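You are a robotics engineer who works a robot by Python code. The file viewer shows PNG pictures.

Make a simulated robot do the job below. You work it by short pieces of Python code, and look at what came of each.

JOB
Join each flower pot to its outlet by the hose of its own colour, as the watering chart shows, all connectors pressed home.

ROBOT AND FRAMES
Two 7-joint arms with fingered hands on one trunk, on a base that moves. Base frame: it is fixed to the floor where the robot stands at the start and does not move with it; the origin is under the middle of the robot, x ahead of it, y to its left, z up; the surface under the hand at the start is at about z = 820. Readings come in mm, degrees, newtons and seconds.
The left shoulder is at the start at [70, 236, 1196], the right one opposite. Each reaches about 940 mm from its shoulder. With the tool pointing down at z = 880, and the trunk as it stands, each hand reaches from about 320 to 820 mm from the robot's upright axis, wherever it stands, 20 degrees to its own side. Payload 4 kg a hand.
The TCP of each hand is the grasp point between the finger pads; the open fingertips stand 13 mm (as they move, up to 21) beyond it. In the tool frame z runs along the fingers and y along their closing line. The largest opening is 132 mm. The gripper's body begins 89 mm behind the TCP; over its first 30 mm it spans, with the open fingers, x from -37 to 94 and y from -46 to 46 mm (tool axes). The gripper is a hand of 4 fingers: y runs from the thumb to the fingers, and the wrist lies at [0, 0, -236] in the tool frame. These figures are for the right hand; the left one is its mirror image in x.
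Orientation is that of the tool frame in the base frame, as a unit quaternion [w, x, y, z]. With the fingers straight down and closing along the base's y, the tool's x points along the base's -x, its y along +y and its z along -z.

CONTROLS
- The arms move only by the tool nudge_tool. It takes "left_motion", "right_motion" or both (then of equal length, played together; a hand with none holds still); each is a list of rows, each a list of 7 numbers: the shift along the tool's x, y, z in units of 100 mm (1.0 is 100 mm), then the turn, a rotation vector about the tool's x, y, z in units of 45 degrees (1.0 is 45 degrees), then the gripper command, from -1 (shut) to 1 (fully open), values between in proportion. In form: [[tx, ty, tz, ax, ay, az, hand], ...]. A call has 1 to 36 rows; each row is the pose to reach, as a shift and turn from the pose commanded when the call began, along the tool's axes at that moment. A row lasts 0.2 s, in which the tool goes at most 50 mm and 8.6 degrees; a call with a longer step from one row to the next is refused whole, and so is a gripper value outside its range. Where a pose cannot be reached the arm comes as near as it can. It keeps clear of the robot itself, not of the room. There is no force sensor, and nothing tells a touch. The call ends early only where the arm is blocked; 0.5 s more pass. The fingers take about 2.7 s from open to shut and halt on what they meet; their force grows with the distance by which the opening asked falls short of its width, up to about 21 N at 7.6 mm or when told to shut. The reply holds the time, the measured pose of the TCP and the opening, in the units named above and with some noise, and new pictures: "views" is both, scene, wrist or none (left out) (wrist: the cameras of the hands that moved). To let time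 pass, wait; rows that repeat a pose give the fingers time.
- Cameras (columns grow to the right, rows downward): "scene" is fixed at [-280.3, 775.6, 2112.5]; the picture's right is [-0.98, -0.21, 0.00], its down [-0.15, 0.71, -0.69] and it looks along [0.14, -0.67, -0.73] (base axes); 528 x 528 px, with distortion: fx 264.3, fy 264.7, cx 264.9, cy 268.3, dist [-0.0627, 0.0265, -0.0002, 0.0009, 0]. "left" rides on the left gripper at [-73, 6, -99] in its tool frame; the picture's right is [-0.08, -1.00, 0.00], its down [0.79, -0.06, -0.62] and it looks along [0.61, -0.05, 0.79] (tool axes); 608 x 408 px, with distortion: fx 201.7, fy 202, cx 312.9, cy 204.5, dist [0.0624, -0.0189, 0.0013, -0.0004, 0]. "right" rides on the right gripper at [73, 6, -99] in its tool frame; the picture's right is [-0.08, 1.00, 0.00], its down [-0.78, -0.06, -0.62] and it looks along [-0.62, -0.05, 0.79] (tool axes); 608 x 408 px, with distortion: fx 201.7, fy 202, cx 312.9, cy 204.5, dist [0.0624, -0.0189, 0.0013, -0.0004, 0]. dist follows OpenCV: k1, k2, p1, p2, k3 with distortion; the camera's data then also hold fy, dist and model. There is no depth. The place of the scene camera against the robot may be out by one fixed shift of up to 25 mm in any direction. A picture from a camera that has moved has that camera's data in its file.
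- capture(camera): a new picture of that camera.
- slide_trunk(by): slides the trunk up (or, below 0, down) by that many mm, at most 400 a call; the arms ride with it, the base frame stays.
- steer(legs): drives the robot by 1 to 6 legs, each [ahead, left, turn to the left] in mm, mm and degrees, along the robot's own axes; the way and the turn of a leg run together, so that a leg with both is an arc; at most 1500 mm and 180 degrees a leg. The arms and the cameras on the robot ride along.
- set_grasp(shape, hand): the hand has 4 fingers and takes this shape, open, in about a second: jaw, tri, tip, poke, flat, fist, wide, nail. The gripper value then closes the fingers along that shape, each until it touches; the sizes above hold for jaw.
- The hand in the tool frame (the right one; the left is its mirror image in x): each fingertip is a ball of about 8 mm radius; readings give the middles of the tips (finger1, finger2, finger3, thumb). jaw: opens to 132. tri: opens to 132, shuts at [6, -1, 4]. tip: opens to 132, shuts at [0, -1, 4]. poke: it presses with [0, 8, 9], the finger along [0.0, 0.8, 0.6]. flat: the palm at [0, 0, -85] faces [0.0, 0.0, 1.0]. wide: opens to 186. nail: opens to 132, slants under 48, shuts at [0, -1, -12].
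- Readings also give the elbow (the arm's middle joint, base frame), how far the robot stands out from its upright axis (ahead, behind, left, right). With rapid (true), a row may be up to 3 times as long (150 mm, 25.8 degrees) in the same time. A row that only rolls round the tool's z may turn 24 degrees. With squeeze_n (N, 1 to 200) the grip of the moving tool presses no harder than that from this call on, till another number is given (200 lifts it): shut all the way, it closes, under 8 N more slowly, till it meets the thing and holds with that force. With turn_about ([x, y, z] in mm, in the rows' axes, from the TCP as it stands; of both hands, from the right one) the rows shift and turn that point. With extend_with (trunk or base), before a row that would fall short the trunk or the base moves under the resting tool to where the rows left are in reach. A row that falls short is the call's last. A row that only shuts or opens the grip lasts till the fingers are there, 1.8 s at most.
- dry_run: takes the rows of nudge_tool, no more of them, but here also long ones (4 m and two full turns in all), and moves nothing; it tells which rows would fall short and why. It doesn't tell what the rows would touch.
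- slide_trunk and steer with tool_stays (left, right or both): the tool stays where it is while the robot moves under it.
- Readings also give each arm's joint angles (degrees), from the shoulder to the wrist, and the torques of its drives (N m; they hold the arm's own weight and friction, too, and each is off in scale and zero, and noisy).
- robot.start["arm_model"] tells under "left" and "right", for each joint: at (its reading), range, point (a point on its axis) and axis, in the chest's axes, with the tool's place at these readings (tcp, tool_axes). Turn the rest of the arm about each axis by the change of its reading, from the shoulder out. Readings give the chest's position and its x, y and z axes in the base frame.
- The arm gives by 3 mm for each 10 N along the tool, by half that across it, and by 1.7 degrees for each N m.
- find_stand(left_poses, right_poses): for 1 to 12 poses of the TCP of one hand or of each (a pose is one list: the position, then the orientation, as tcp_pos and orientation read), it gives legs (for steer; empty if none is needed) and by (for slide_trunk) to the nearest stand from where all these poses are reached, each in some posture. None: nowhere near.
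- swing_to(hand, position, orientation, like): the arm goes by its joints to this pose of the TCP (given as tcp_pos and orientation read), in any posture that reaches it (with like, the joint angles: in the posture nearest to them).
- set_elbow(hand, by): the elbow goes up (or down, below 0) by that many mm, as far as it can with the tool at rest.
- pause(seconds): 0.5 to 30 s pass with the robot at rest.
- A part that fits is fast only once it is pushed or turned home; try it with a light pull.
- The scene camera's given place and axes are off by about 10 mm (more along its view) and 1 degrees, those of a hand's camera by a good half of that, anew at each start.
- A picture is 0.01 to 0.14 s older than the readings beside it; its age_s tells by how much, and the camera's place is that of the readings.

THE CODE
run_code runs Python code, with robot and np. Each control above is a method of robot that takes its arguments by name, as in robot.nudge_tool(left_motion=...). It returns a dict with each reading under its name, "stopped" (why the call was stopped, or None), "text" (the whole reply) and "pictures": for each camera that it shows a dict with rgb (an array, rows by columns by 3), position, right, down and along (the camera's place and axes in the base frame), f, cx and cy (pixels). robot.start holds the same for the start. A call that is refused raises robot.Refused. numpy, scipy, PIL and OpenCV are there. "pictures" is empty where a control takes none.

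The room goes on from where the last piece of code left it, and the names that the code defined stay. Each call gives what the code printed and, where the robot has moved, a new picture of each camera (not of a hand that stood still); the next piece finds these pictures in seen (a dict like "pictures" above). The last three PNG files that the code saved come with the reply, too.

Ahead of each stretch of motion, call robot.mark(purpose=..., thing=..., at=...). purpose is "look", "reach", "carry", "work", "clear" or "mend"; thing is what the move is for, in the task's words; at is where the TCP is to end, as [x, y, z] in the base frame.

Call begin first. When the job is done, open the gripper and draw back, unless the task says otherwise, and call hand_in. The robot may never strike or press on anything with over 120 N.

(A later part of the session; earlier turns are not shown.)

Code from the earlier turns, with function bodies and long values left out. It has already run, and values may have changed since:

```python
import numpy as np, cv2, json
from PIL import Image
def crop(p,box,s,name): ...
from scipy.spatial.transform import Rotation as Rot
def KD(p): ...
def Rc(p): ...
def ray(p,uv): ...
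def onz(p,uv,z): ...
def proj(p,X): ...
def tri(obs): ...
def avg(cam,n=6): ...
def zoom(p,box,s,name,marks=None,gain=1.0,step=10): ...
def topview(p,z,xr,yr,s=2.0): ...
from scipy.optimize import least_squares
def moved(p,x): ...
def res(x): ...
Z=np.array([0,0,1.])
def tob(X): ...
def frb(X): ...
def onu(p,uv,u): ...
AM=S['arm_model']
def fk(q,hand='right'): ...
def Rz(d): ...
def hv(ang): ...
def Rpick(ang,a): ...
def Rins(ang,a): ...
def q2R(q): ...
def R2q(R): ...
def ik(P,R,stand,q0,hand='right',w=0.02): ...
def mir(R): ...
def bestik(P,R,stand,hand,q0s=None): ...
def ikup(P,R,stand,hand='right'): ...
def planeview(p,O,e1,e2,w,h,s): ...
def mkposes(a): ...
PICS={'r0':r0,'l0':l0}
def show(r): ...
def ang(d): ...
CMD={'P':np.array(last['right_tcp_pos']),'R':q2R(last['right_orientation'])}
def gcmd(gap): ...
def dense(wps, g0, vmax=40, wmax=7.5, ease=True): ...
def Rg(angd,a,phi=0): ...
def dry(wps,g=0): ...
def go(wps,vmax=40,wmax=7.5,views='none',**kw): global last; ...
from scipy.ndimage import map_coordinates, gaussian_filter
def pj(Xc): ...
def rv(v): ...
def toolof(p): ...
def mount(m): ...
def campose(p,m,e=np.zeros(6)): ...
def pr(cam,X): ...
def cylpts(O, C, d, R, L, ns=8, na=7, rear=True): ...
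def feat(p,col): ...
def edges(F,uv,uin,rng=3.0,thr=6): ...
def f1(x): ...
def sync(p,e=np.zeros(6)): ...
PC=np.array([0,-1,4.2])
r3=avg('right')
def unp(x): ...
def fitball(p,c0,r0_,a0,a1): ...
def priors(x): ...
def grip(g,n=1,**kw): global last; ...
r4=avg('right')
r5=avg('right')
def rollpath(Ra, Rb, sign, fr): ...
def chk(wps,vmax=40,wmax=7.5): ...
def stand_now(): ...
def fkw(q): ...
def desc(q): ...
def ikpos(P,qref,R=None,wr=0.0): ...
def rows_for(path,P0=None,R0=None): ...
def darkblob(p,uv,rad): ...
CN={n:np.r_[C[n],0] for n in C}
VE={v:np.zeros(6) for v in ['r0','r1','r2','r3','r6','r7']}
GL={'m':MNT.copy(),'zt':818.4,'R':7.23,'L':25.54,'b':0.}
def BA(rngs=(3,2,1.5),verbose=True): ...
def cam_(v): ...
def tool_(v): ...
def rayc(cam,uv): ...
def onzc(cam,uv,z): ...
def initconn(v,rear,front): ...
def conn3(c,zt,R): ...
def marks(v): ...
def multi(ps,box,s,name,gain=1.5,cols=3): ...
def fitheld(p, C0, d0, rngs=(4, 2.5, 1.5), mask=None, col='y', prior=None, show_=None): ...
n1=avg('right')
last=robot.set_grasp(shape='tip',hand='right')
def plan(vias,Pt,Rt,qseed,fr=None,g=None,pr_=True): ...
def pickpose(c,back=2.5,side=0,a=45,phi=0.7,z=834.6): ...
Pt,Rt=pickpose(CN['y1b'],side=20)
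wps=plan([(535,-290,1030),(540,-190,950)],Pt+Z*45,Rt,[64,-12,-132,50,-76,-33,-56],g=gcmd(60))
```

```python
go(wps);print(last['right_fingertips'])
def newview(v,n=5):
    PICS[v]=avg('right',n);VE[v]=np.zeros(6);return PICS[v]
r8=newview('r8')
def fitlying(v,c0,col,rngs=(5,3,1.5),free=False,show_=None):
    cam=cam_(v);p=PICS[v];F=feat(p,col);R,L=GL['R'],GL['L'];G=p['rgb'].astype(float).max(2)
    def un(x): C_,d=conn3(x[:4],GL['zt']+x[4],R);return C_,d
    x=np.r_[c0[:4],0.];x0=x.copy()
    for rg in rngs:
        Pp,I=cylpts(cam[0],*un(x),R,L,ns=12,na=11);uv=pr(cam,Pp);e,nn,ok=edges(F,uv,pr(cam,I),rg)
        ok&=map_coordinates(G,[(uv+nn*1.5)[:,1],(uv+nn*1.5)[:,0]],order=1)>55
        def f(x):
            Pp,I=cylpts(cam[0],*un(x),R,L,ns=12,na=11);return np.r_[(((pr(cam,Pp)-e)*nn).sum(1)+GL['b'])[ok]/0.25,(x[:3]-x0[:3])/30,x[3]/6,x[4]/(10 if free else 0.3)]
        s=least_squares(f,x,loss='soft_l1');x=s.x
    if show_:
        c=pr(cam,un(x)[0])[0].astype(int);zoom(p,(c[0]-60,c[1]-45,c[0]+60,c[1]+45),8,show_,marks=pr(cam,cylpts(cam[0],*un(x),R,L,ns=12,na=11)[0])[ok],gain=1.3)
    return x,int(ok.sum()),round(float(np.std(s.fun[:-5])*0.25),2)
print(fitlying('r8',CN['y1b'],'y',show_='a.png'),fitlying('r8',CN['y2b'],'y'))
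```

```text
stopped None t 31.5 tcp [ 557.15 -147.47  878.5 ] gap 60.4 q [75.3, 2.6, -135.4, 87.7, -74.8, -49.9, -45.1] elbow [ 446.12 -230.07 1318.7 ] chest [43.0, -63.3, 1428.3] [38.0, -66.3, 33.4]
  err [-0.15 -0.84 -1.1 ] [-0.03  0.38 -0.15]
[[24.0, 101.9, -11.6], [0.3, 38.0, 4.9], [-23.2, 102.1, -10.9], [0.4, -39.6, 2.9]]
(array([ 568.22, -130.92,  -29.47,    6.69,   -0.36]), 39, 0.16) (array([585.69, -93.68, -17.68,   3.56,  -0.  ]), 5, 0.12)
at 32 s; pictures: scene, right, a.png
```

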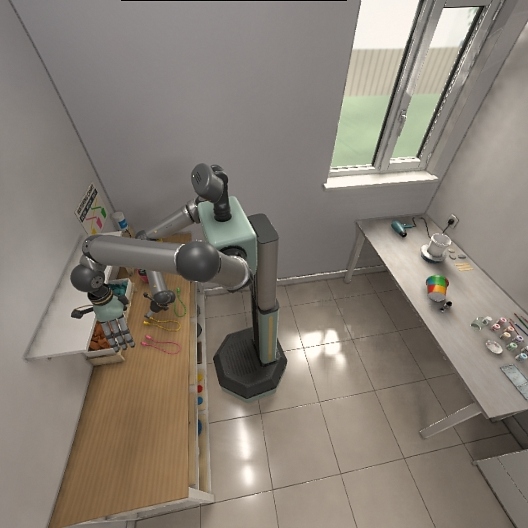

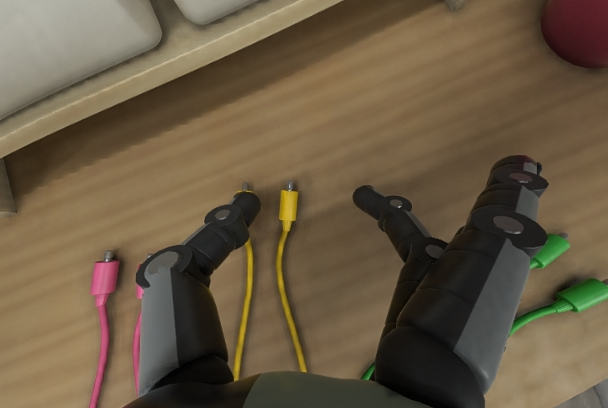

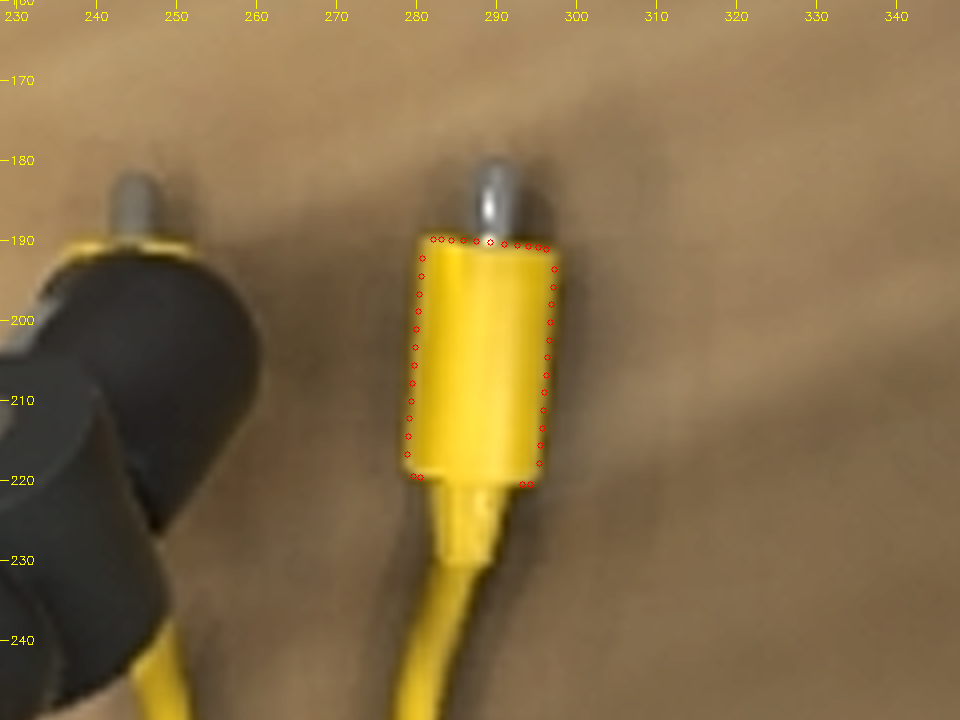

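```python
sync(r8)
c=np.array([568.2,-130.9,-32.0,0]);Pt,Rt=pickpose(c,back=2.0,side=19,z=835.6)
go([(Pt+Z*22,Rt,gcmd(60)),(Pt,Rt,gcmd(60))],vmax=14)
grip(gcmd(22))
r9=newview('r9');print(tob(toolof(r9)[0]))
c9=np.r_[tob(frb([c[0],c[1],0])-hv(c[2]+90)*16)[:2],-35,5]
print(fitlying('r9',c9,'y',rngs=(8,6,4,2,1.5),show_='a.png'))
```

```text
stopped None t 32.6 tcp [ 552.64 -148.57  838.4 ] gap 60.4 q [67.8, -1.7, -133.5, 73.1, -76.0, -45.8, -42.5] elbow [ 424.75 -209.71 1281.3 ] chest [43.1, -63.7, 1428.3] [38.0, -66.3, 33.4]
  err [-0.76 -3.37  2.8 ] [ 0.18  0.07 -0.2 ]
stopped None t 34.3 tcp [ 553.04 -148.41  838.9 ] gap 21.5 q [67.9, -1.6, -133.5, 73.2, -75.9, -45.9, -42.5] elbow [ 424.75 -209.71 1281.3 ] chest [42.9, -63.3, 1428.3] [38.0, -66.3, 33.4]
[[24.0, 101.9, -11.6], [0.1, 18.1, 5.1], [-23.2, 99.7, -9.1], [0.3, -20.7, 4.1]]
[ 552.1  -146.79  838.81]
(array([ 559.64, -145.83,  -39.81,    0.91,   -0.09]), 31, 0.2)
at 34 s; pictures: scene, right, a.png
```

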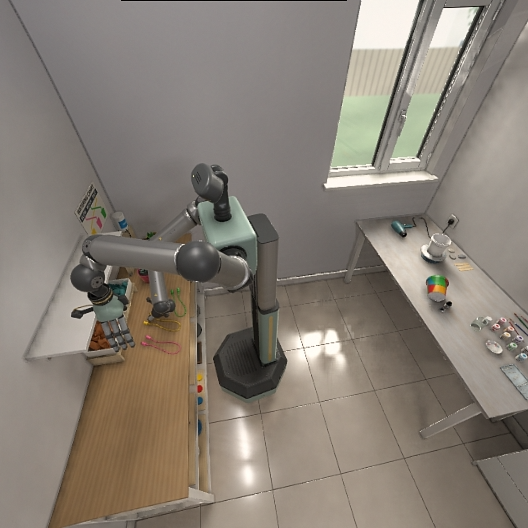

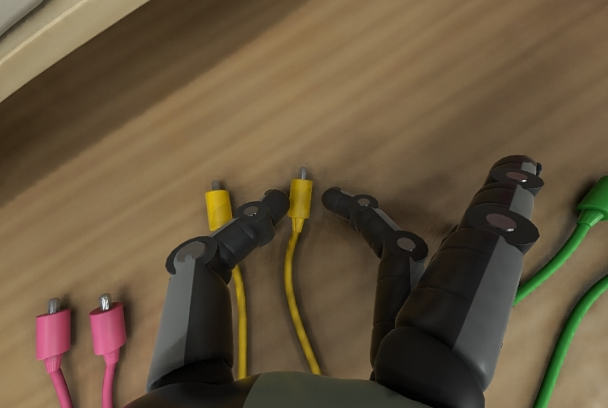

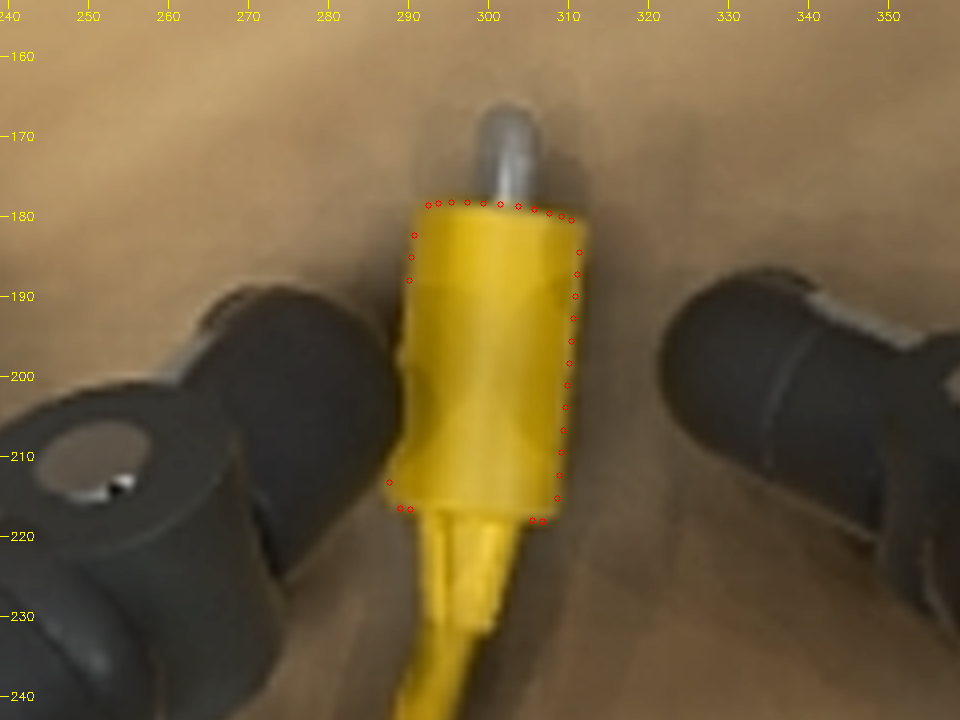

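```python
def jac(q,pt=None):
    cp,Rb=stand_now();m=AM['right'];R=np.eye(3);t=np.zeros(3);P=[];A=[]
    for i in range(7):
        p=np.array(m['point'][i]);a=np.array(m['axis'][i]);a=a/np.linalg.norm(a);P.append(Rb@(R@p+t)+cp);A.append(Rb@R@a)
        Ri=Rot.from_rotvec(a*np.radians(q[i]-m['at'][i])).as_matrix();t=R@(p-Ri@p)+t;R=R@Ri
    X=Rb@(R@np.array(m['tcp'])+t)+cp;Rt=Rb@R@np.array(m['tool_axes']).T
    if pt is not None: X=X+Rt@np.array(pt)
    return np.array([np.cross(a,X-p) for a,p in zip(A,P)])/1000
q=np.array(last['right_joint angles']);print(q,last['right_joint torques'])
print('per 10 N held at the wrist',jac(q,(0,0,-236))@Z*10)
print('per 10 N held at hand middle',jac(q,(0,0,-130))@Z*10)
print('per 10 N held at tcp',jac(q)@Z*10);print('per 10 N at finger3',jac(q,(-23,102,-11))@Z*10)
for qq,tt in [([157.1,24.8,-112.0,108.0,-83.7,59.3,74.2],[11.35,0.93,5.23,-6.68,-0.27,-0.04,-0.11]),([132.3,30.0,-114.8,130.2,-65.0,26.2,98.1],[14.9,1.02,7.05,-4.12,-0.31,-0.07,-0.03])]: print(tt,jac(np.array(qq),(0,0,-130))@Z*10)
print('fk',tob(fkw(q)[0]),'cmd',tob(CMD['P']))
for qq,cz in [([63.9,-17.0,-135.6,44.1,-75.6,-29.6,-55.1],1423.9),([62.9,-16.3,-132.9,43.6,-76.1,-33.0,-56.0],1424.3),([63.0,-16.2,-132.9,43.9,-76.0,-33.1,-55.9],1424.1),([72.3,-14.4,-131.6,59.6,-84.0,-28.9,-45.7],1426),([75.3,2.6,-135.4,87.7,-74.8,-49.9,-45.1],1428.3)]: print(tob(fkw(np.array(qq))[0])+[0,0,cz-1428.3])
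print(fitheld(r9,[-3.5,-4,10],[45,5])[:3])
zoom(r9,(400,140,608,340),5,'a.png',gain=1.5,marks=pr(mount(GL['m']),last['right_fingertips']),step=20)
```

```text
[  67.9   -1.6 -133.5   73.2  -75.9  -45.9  -42.5] [17.9, -0.71, 4.9, -0.28, -1.19, -0.53, -0.11]
per 10 N held at the wrist [ 3.24 -0.69  1.62  0.31 -0.41 -0.   -0.  ]
per 10 N held at hand middle [ 3.8  -0.5   1.13 -0.2  -0.8  -0.5  -0.  ]
per 10 N held at tcp [ 4.47 -0.27  0.54 -0.83 -1.28 -1.12 -0.  ]
per 10 N at finger3 [ 3.61 -0.04  0.01 -0.39 -2.01 -0.42 -0.72]
[11.35, 0.93, 5.23, -6.68, -0.27, -0.04, -0.11] [ 3.21  1.09  1.76 -2.5  -0.   -0.    0.  ]
[14.9, 1.02, 7.05, -4.12, -0.31, -0.07, -0.03] [ 3.21  0.8   2.36 -1.5  -0.    0.    0.  ]
fk [ 549.24 -148.05  840.43] cmd [ 553.41 -145.2   835.6 ]
[576.37 -83.59 836.94]
[575.73 -82.19 836.64]
[575.91 -81.83 836.49]
[565.51 -78.83 894.39]
[ 554.14 -148.62  880.53]
(array([-3.11, -4.87, 11.92, 39.74,  8.93]), array([0.37, 0.08, 0.51, 2.3 , 0.41]), 39)
at 34 s; pictures: a.png
```

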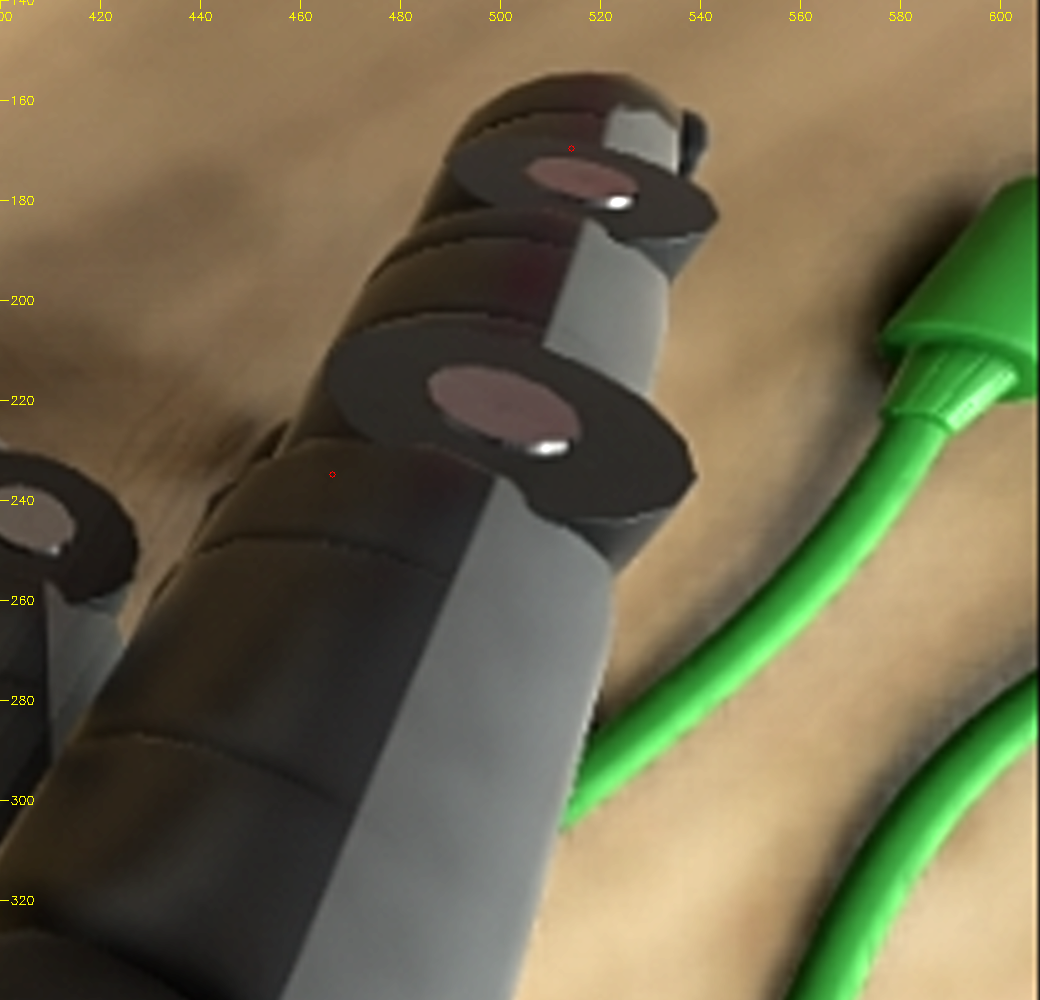

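```python
LOG=[]
def show(r):
    LOG.append({k:v for k,v in r.items() if k not in('pictures','text')})
    print('stop',r['stopped'],'t',r['t'],'tcp',tob(r['right_tcp_pos']).round(1),'gap',r['right_finger_gap'],'q',r['right_joint angles'],'tau',r['right_joint torques'],'elb',tob(r['right_elbow']).round(),'chest z',r['chest position'][2])
show(last)
Pold=CMD['P'].copy()
Pt,Rt=pickpose([559.6,-145.8,-38.5,0],back=2.5,side=1.0,z=Pold[2]-2.5)
print(tob(Pt),tob(Pold))
go([(Pt,Rt,gcmd(22))],vmax=3,wmax=3)
r10=newview('r10');print(tob(toolof(r10)[0]),last['right_fingertips'])
print(fitlying('r10',[559.6,-145.8,-39,0],'y',rngs=(4,2,1.5),show_='a.png'));print(fitheld(r10,[-3.5,-3,10],[45,2])[:3])
```

```text
stop None t 34.3 tcp [ 553.  -148.4  838.9] gap 21.5 q [67.9, -1.6, -133.5, 73.2, -75.9, -45.9, -42.5] tau [17.9, -0.71, 4.9, -0.28, -1.19, -0.53, -0.11] elb [ 425. -210. 1281.] chest z 1428.3
[ 554.1  -143.93  833.1 ] [ 553.41 -145.2   835.6 ]
stop None t 35.3 tcp [ 554.6 -145.2  834.6] gap 21.2 q [65.7, -3.9, -131.2, 65.7, -78.5, -42.6, -40.9] tau [17.65, -1.32, 4.89, -0.25, -1.3, -0.48, -0.11] elb [ 415. -199. 1268.] chest z 1428.3
  err [ 0.46 -1.22  1.5 ] [-0.13 -0.27 -0.1 ]
[ 555.23 -143.76  835.41] [[23.6, 102.6, -11.2], [0.1, 19.4, 5.2], [-22.9, 100.6, -11.2], [0.3, -20.7, 4.1]]
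(array([ 560.46, -144.44,  -38.93,    8.09,   -0.26]), 32, 0.14)
(array([-1.01, -2.83,  7.66, 35.9 ,  0.81]), array([0.39, 0.06, 0.42, 1.99, 0.35]), 40)
at 35 s; pictures: scene, right, a.png
```

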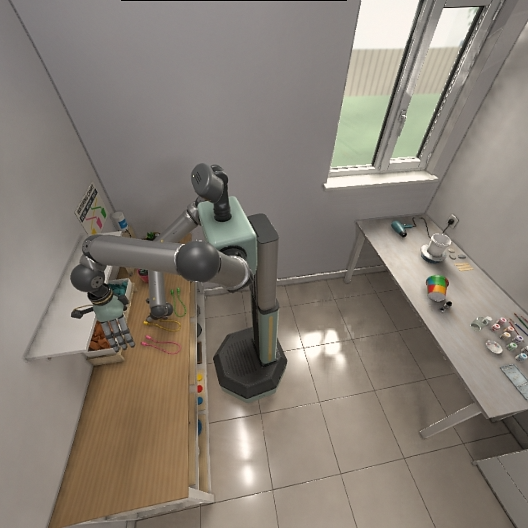

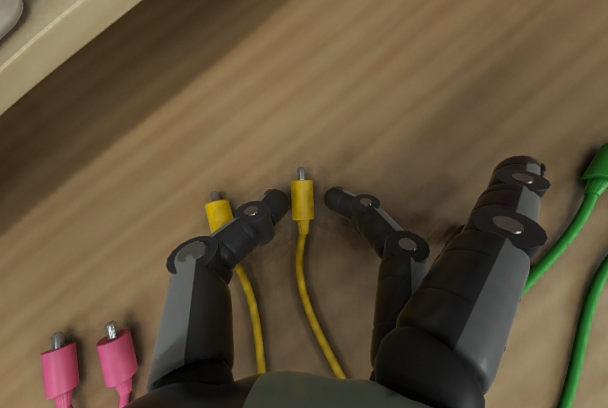

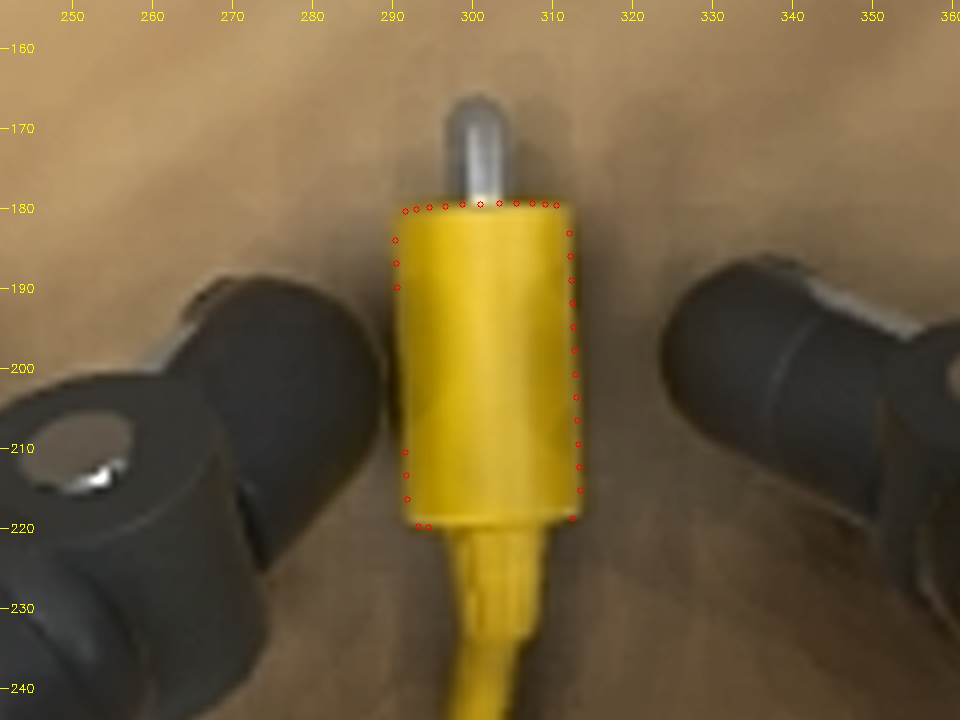

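```python
go([(CMD['P']-Z*3+hv(-38.5+90)*1.0,CMD['R'],gcmd(22))],vmax=2)
r11=newview('r11');print(tob(toolof(r11)[0]),last['right_fingertips'])
x_,sd_,n_,_=fitheld(r11,[-1,-2,6],[38,1],show_='a.png');print(x_,sd_,'h',(x_[0]-(x_[2]-4.2))*.707,'s',(x_[0]+x_[2]-4.2)*.707)
```

```text
stop None t 36.2 tcp [ 555.8 -143.5  835.2] gap 21.4 q [65.5, -4.2, -131.3, 65.0, -78.1, -42.6, -41.6] tau [17.09, -1.17, 4.74, -0.62, -0.47, -0.09, -0.15] elb [ 410. -195. 1267.] chest z 1429.1
  err [ 1.09 -0.36  5.1 ] [-0.26 -0.32  0.12]
[ 554.35 -142.95  834.74] [[23.6, 102.6, -11.2], [0.1, 19.4, 5.2], [-22.9, 100.6, -11.2], [0.3, -18.9, 3.8]]
[-0.21 -1.47  6.83 36.95  1.11] [0.36 0.06 0.46 2.19 0.35] h -2.0073515141260465 s 1.705326331977642
at 36 s; pictures: scene, a.png
```

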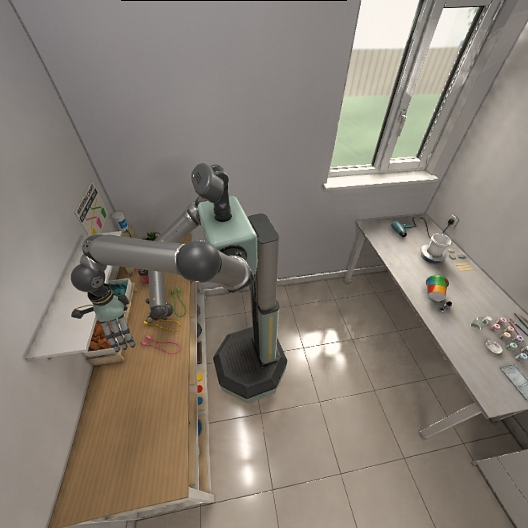

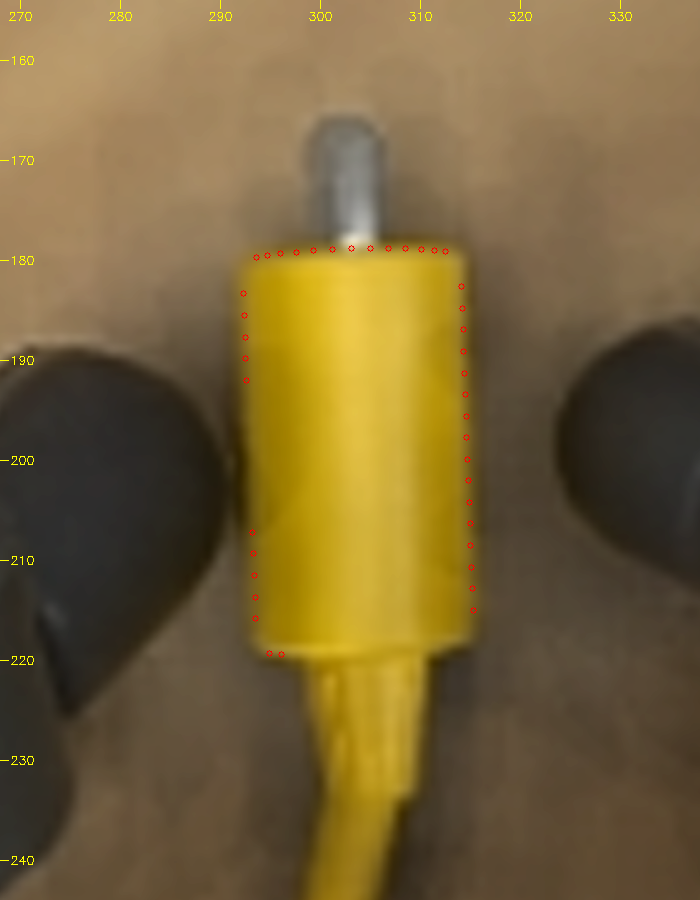

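```python
def hs(x_): return 'h %.2f s %.2f'%((x_[0]-(x_[2]-4.2))*.707,(x_[0]+x_[2]-4.2)*.707)
grip(-1.0,squeeze_n=10)
r12=newview('r12');x_,sd_,n_,_=fitheld(r12,[-0.2,-1.5,6.8],[38,1]);print(x_,n_,hs(x_))
robot.mark(purpose='carry',thing='yellow hose connector',at=frb((565,-775,945)).tolist())
go([(CMD['P']+Z*28,CMD['R'],-1)],vmax=8)
r13=newview('r13');x_,sd_,n_,_=fitheld(r13,x_[:3],x_[3:]);print(x_,n_,hs(x_),last['right_fingertips'])
multi([r11,r12,r13],(275,158,335,240),7,'a.png')
```

```text
stop None t 37.3 tcp [ 556.  -143.4  835.3] gap 11.0 q [65.5, -4.2, -131.3, 64.9, -78.2, -42.5, -41.6] tau [15.67, -1.17, 4.6, -0.66, -0.5, -0.16, 0.07] elb [ 410. -195. 1267.] chest z 1429.1
[[24.0, 99.7, -9.0], [-0.5, 10.3, 4.5], [-22.9, 100.1, -10.8], [-0.6, -17.2, 4.5]]
[-0.09 -1.37  6.38 37.23  0.29] 28 h -1.61 s 1.47
stop None t 38.5 tcp [ 555.4 -143.8  862. ] gap 11.0 q [68.6, -2.6, -129.3, 71.0, -82.8, -42.5, -37.6] tau [18.01, -0.93, 5.11, -0.48, -1.37, -0.44, -0.12] elb [ 423. -201. 1283.] chest z 1428.4
  err [ 0.66 -0.61  3.9 ] [-0.08 -0.31  0.05]
[-0.5  -0.85  7.22 33.93 -0.58] 28 h -2.49 s 1.79 [[23.0, 85.6, 0.9], [0.2, 12.2, 4.2], [-23.5, 86.7, -1.0], [0.1, -16.4, 2.9]]
at 39 s; pictures: scene, right, a.png
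```

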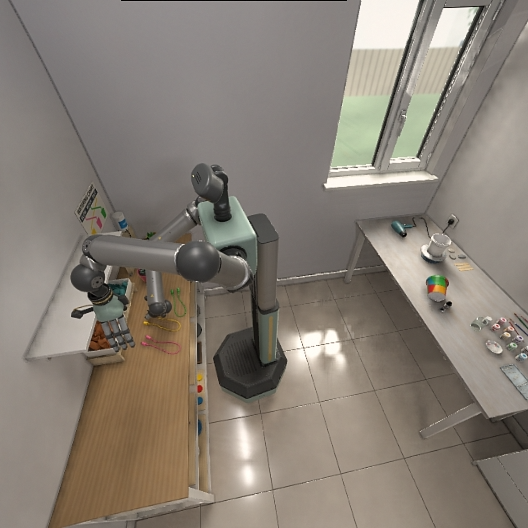

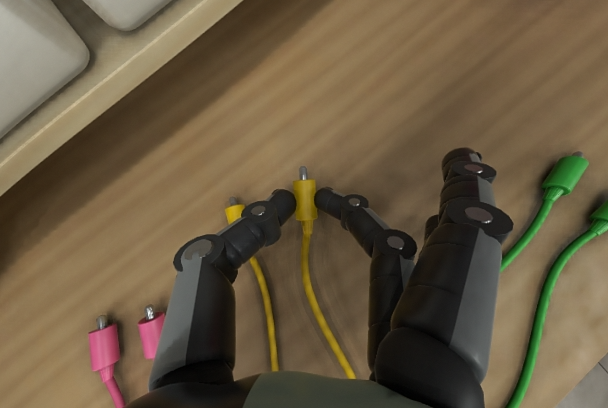

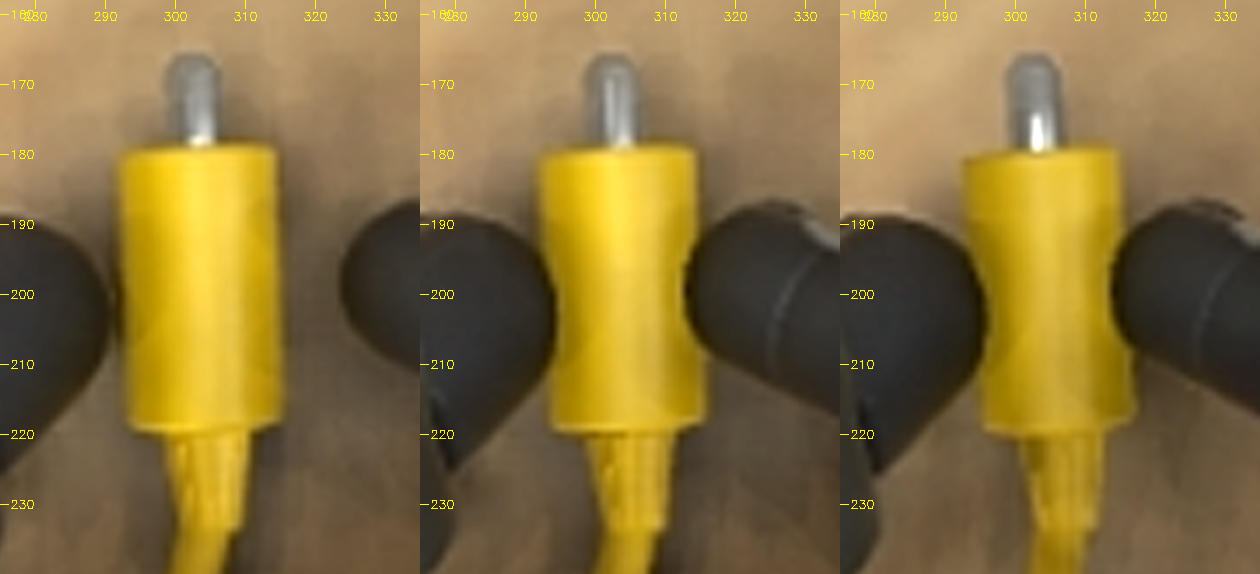

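```python
sync(r13);HELD=x_.copy()
wps=plan([(555,-160,930),(548,-220,1010),(538,-300,1060),(520,-400,1080),(445,-520,1080)],frb((385,-660,1080)),Rins(-55,38),[40,116,-86,133,-30,-55,69],fr=[0.07,0.2,0.38,0.56,0.78])
r=chk(wps)
if 'every row' in r['text']:
    go(wps[:4])
    r14=newview('r14');x_,sd_,n_,_=fitheld(r14,HELD[:3],HELD[3:]);print(x_,n_,hs(x_),last['right_fingertips'])
    s7=avg('scene',3);l7=avg('left',3)
    zoom(s7,(110,215,210,360),7,'a.png');zoom(l7,(380,0,608,230),4.5,'b.png',gain=1.3,step=20);zoom(r14,(260,155,360,245),8,'c.png',gain=1.4)
```

```text
[  81.   16. -125.  100.  -75.  -45.  -31.] tcp [ 555. -160.  930.] z az -23 el -54 pin az -40 el -11 elbow [ 463. -305. 1360.]
[  85.   41. -116.  122.  -73.  -53.  -18.] tcp [ 548. -220. 1010.] z az -8 el -54 pin az -50 el -22 elbow [ 432. -450. 1392.]
[  74.   68. -100.  135.  -61.  -63.   -1.] tcp [ 538. -300. 1060.] z az -5 el -47 pin az -71 el -43 elbow [ 326. -575. 1378.]
[ 61.  86. -91. 139. -42. -68.  16.] tcp [ 520. -400. 1080.] z az -17 el -42 pin az -89 el -63 elbow [ 230. -627. 1401.]
[ 44. 104. -87. 142. -23. -68.  37.] tcp [ 445. -520. 1080.] z az -35 el -43 pin az -108 el -79 elbow [ 146. -642. 1468.]
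[ 28. 114. -87. 134.  -7. -66.  58.] tcp [ 384. -661. 1080.] z az -55 el -38 pin az -57 el -83 elbow [ 129. -630. 1529.] err 0.0
28 rows: every row is in reach
stop None t 42.6 tcp [ 522.4 -402.2 1082.2] gap 0.1 q [87.1, 85.1, -117.1, 139.1, -44.0, -67.0, 20.1] tau [7.51, 1.51, 7.06, 1.94, 0.18, -0.54, -0.14] elb [ 236. -624. 1413.] chest z 1427.9
  err [ 2.43 -2.23  2.2 ] [ 0.52  0.05 -0.34]
[-0.5  -0.85  7.22 33.93 -0.58] 0 h -2.49 s 1.79 [[22.6, 81.4, 2.1], [0.0, 3.9, 4.9], [-22.4, 77.9, 3.6], [0.0, -8.0, 3.4]]
at 43 s; pictures: scene, right, a.png, b.png, c.png
```

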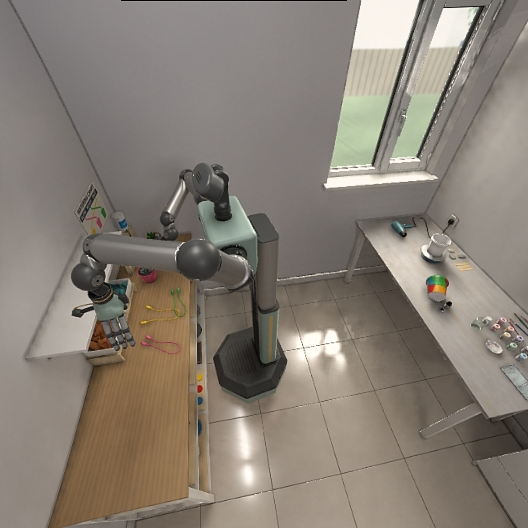

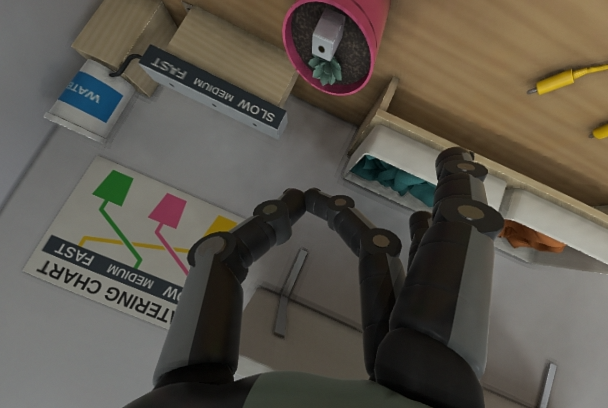

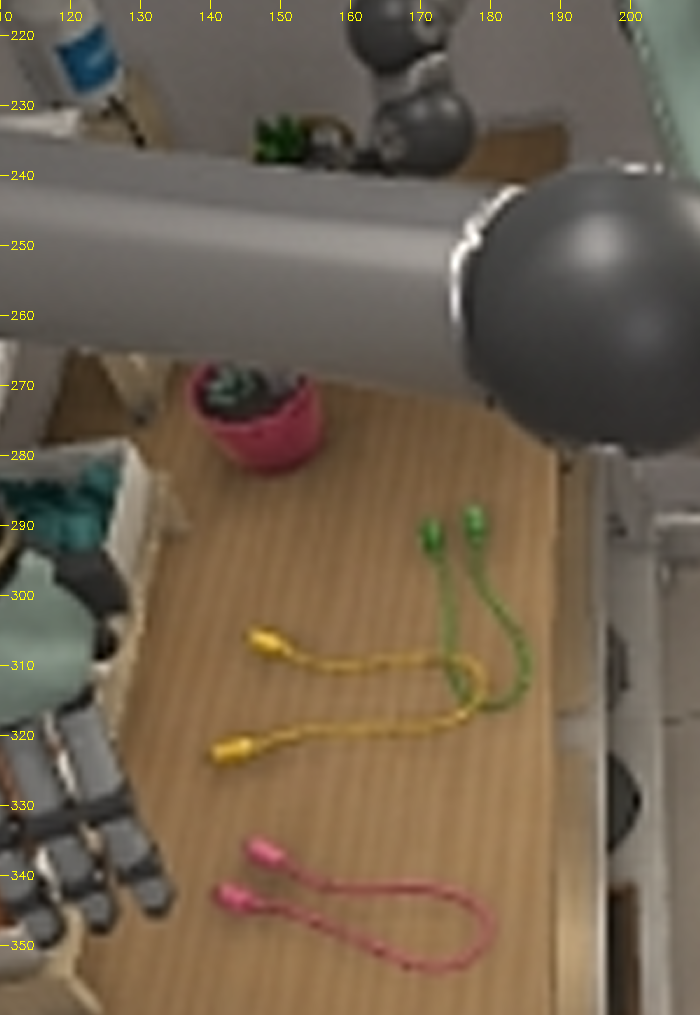

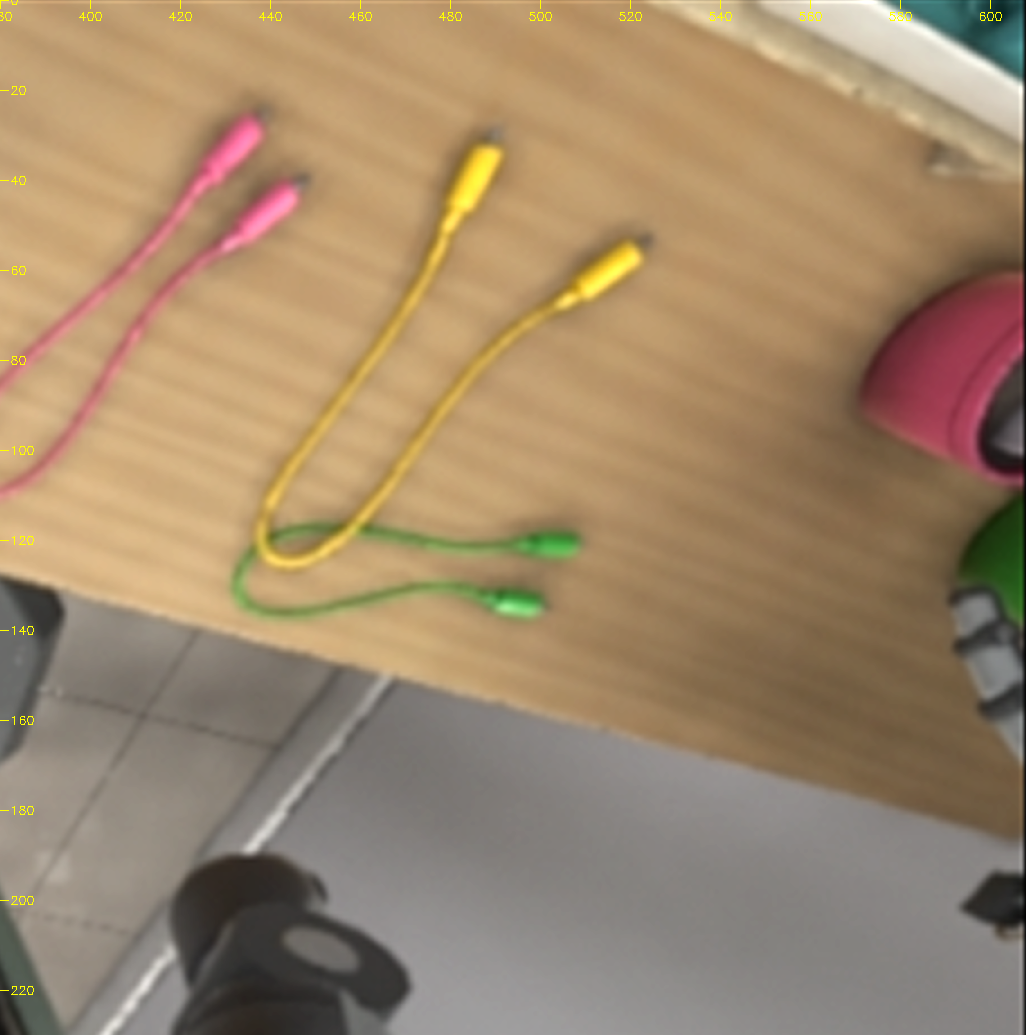

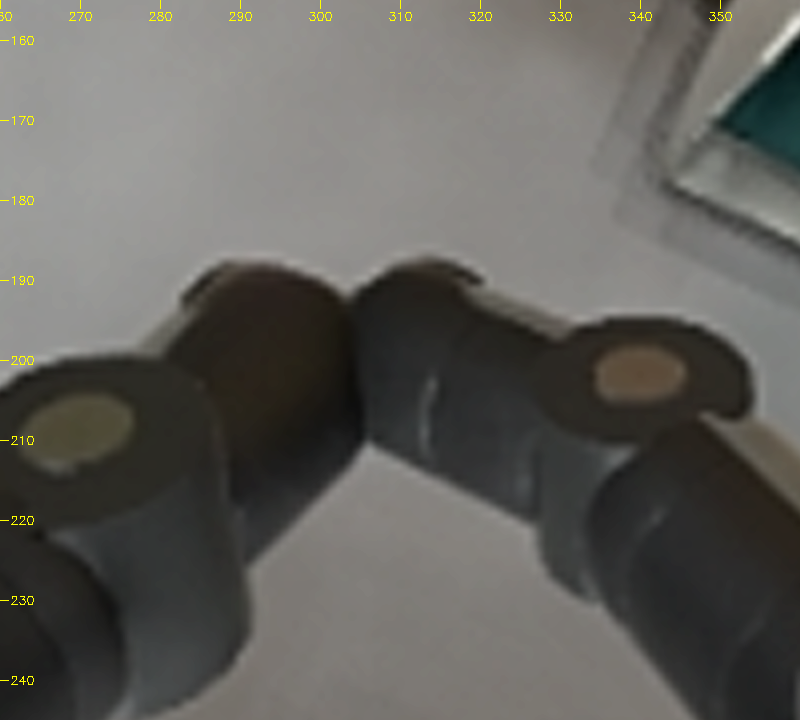

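```python
def ecc(pa,pb,box,maskfn):
    a_=pa['rgb'].astype(np.float32);b_=pb['rgb'].astype(np.float32);x0,y0,x1,y1=box
    out=[]
    for im in (a_,b_):
        F=im[...,1]-(im[...,0]+im[...,2])/2;Y=im[...,2]-im[...,0]
        out.append((F,Y))
    return out
def endsof(p,x_):
    mt=mount(GL['m']);d=np.array([np.cos(np.radians(x_[3]))*np.cos(np.radians(x_[4])),np.sin(np.radians(x_[4])),np.sin(np.radians(x_[3]))*np.cos(np.radians(x_[4]))])
    im=p['rgb'].astype(float);F=feat(p,'y');Gy=im[...,2]-im[...,0]*0.6
    o=[]
    for s,FF,sg in [(22,Gy,1),(12.7,F,1),(-21.5,im[...,1],-1)]:
        uv=pr(mt,[x_[:3]+d*s+np.array([0,k,0]) for k in (-1,0,1)]);ui=pr(mt,[x_[:3]+d*(s-sg)+np.array([0,k,0]) for k in (-1,0,1)])
        e,n,ok=edges(FF,uv,ui,3,1);o.append(e[:,1].mean().round(2))
    return o
for v,x_ in [('r5',[-3.9,-2.46,10.15,46.5,-.5]),('r6',[-4.04,-1.61,9.53,45.4,-2.5]),('r12',[-0.09,-1.37,6.38,37.2,0.3]),('r13',[-.5,-.85,7.2,34,-.6])]: print(v,endsof(PICS[v],np.array(x_)))
zoom(r14,(515,55,608,150),9,'a.png')
c=initconn('r14',(572,75.5),(538,87.5));print(c);print(fitlying('r14',c,'y',show_=None))
```

```text
r5 [np.float64(170.59), np.float64(180.21), np.float64(234.63)]
r6 [np.float64(170.74), np.float64(180.83), np.float64(234.77)]
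r12 [np.float64(167.1), np.float64(179.15), np.float64(233.71)]
r13 [np.float64(167.03), np.float64(179.59), np.float64(233.42)]
[ 583.29 -205.48  -18.59    0.  ]
(array([ 582.22, -206.32,  -24.98,    9.4 ,   -0.11]), 36, 0.17)
at 43 s; pictures: a.png
```

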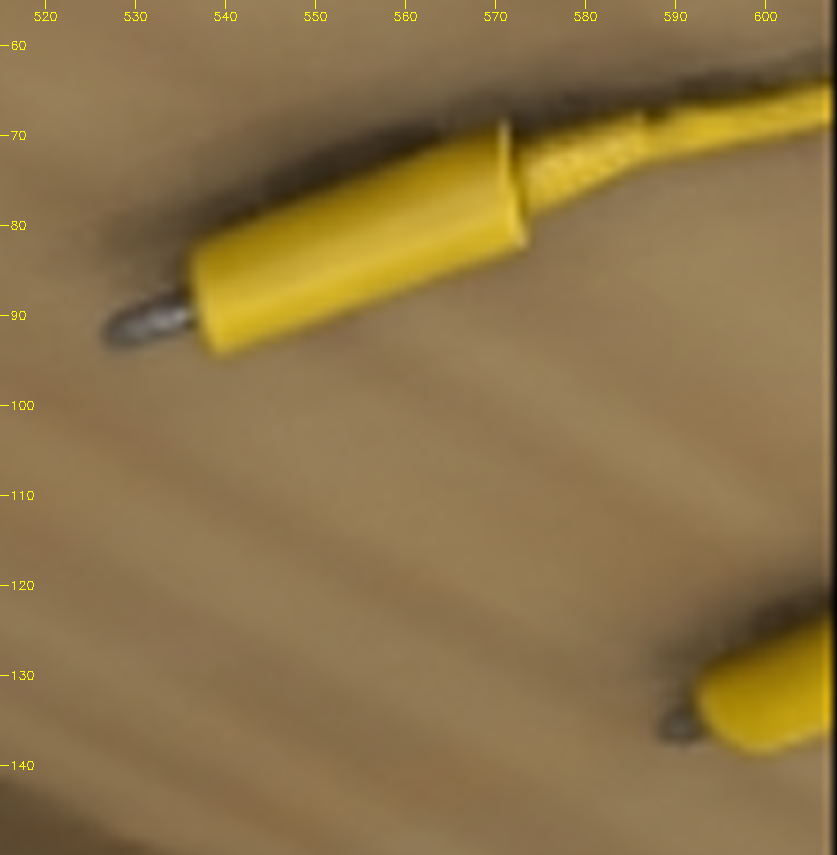

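```python
sync(r14)
robot.mark(purpose='mend',thing='yellow hose connector',at=frb((582,-206,834)).tolist())
Pt,Rt=pickpose([582.2,-206.3,-25,0],back=0.5)
wps=plan([(545,-310,1020),(560,-240,940)],Pt+Z*35,Rt,[70,5,-130,75,-76,-45,-45],g=gcmd(30))
r=chk(wps)
if 'every row' in r['text']:
    go(wps,squeeze_n=200);r15=newview('r15');print(fitlying('r15',[582.2,-206.3,-25,8],'y',show_='a.png'))
```

```text
[  75.   63. -110.  129.  -52.  -70.  -20.] tcp [ 545. -310. 1020.] z az -11 el -45 pin az -66 el -30 elbow [ 345. -558. 1370.]
[  64.   43. -105.  111.  -59.  -72.  -58.] tcp [ 560. -240.  940.] z az -14 el -47 pin az -41 el -8 elbow [ 396. -469. 1301.]
[  56.   27. -101.   88.  -65.  -74.  -86.] tcp [ 578. -205.  869.] z az -26 el -45 pin az -25 el -0 elbow [ 402. -382. 1240.] err 0.0
19 rows: every row is in reach
stop None t 46.9 tcp [ 577.8 -205.5  867.6] gap 29.4 q [71.9, 14.7, -129.5, 87.6, -69.7, -57.3, -57.2] tau [19.07, 1.85, 5.49, 0.63, -0.97, -0.73, -0.01] elb [ 446. -306. 1303.] chest z 1427.5
  err [-0.86  0.17 -2.  ] [-0.45  0.    0.4 ]
(array([ 582.6 , -205.68,  -25.59,    8.42,    0.07]), 37, 0.16)
at 47 s; pictures: scene, right, a.png
```

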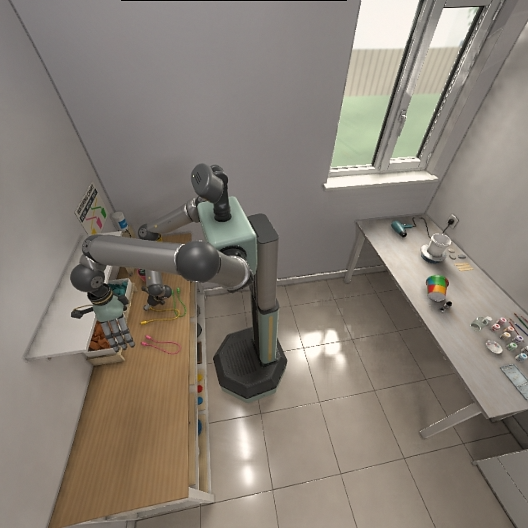

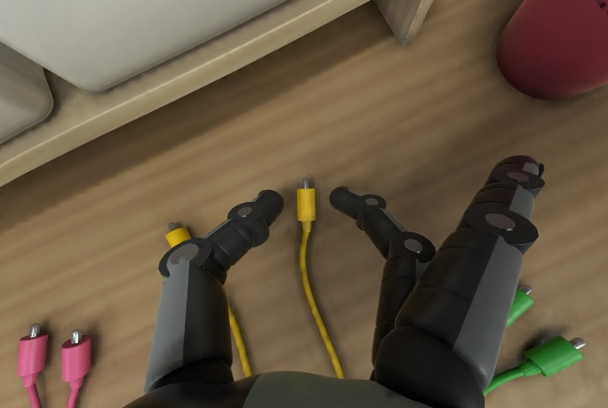

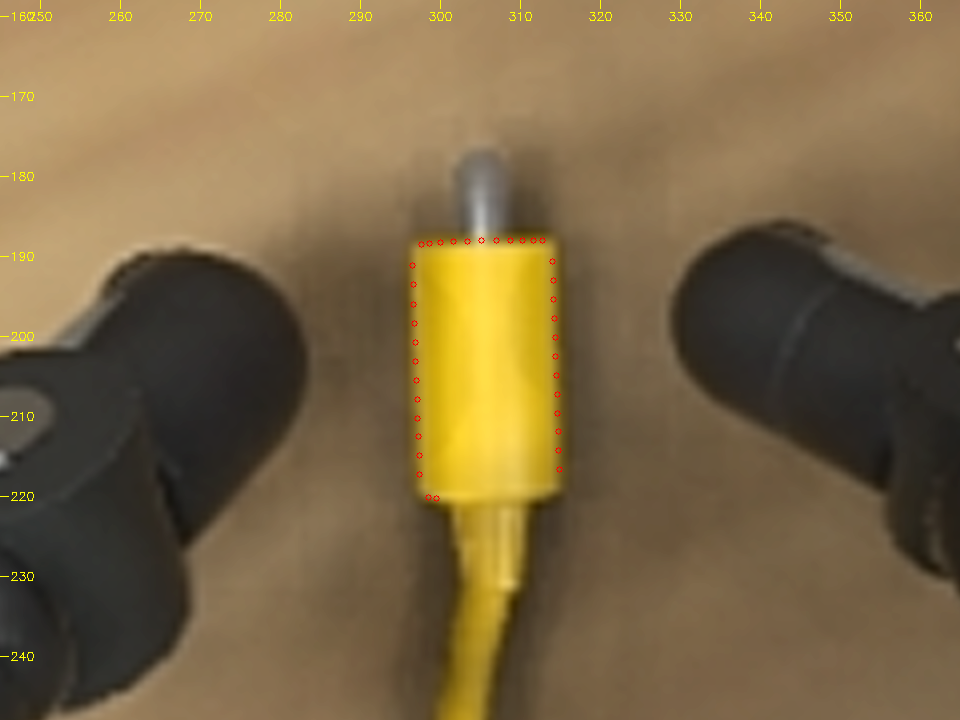

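```python
sync(r15)
Pt,Rt=pickpose([582.6,-205.7,-25.6,0],back=0.5,z=831.0)
go([(Pt+Z*14,Rt,gcmd(24)),(Pt+Z*4,Rt,gcmd(22)),(Pt,Rt,gcmd(22))],vmax=8)
r16=newview('r16');print(tob(toolof(r16)[0]),last['right_fingertips'])
x_,sd_,n_,_=fitheld(r16,[-1,-1,6],[37,0],show_='a.png');print(x_,n_,hs(x_))
```

```text
stop None t 48.3 tcp [ 581.7 -203.   835. ] gap 22.4 q [66.7, 14.8, -127.0, 80.5, -62.6, -59.1, -65.6] tau [12.21, 2.4, 3.4, 1.5, 0.0, 1.33, 0.04] elb [ 431. -306. 1276.] chest z 1426.5
  err [2.67 2.08 4.  ] [-0.07 -0.18 -0.32]
[ 582.85 -202.77  834.22] [[22.7, 103.3, -12.4], [0.9, 18.9, 4.3], [-23.1, 101.5, -9.2], [-0.2, -19.8, 3.4]]
[-0.71  0.16  5.59 34.08  0.51] 36 h -1.49 s 0.48
at 48 s; pictures: scene, right, a.png
```

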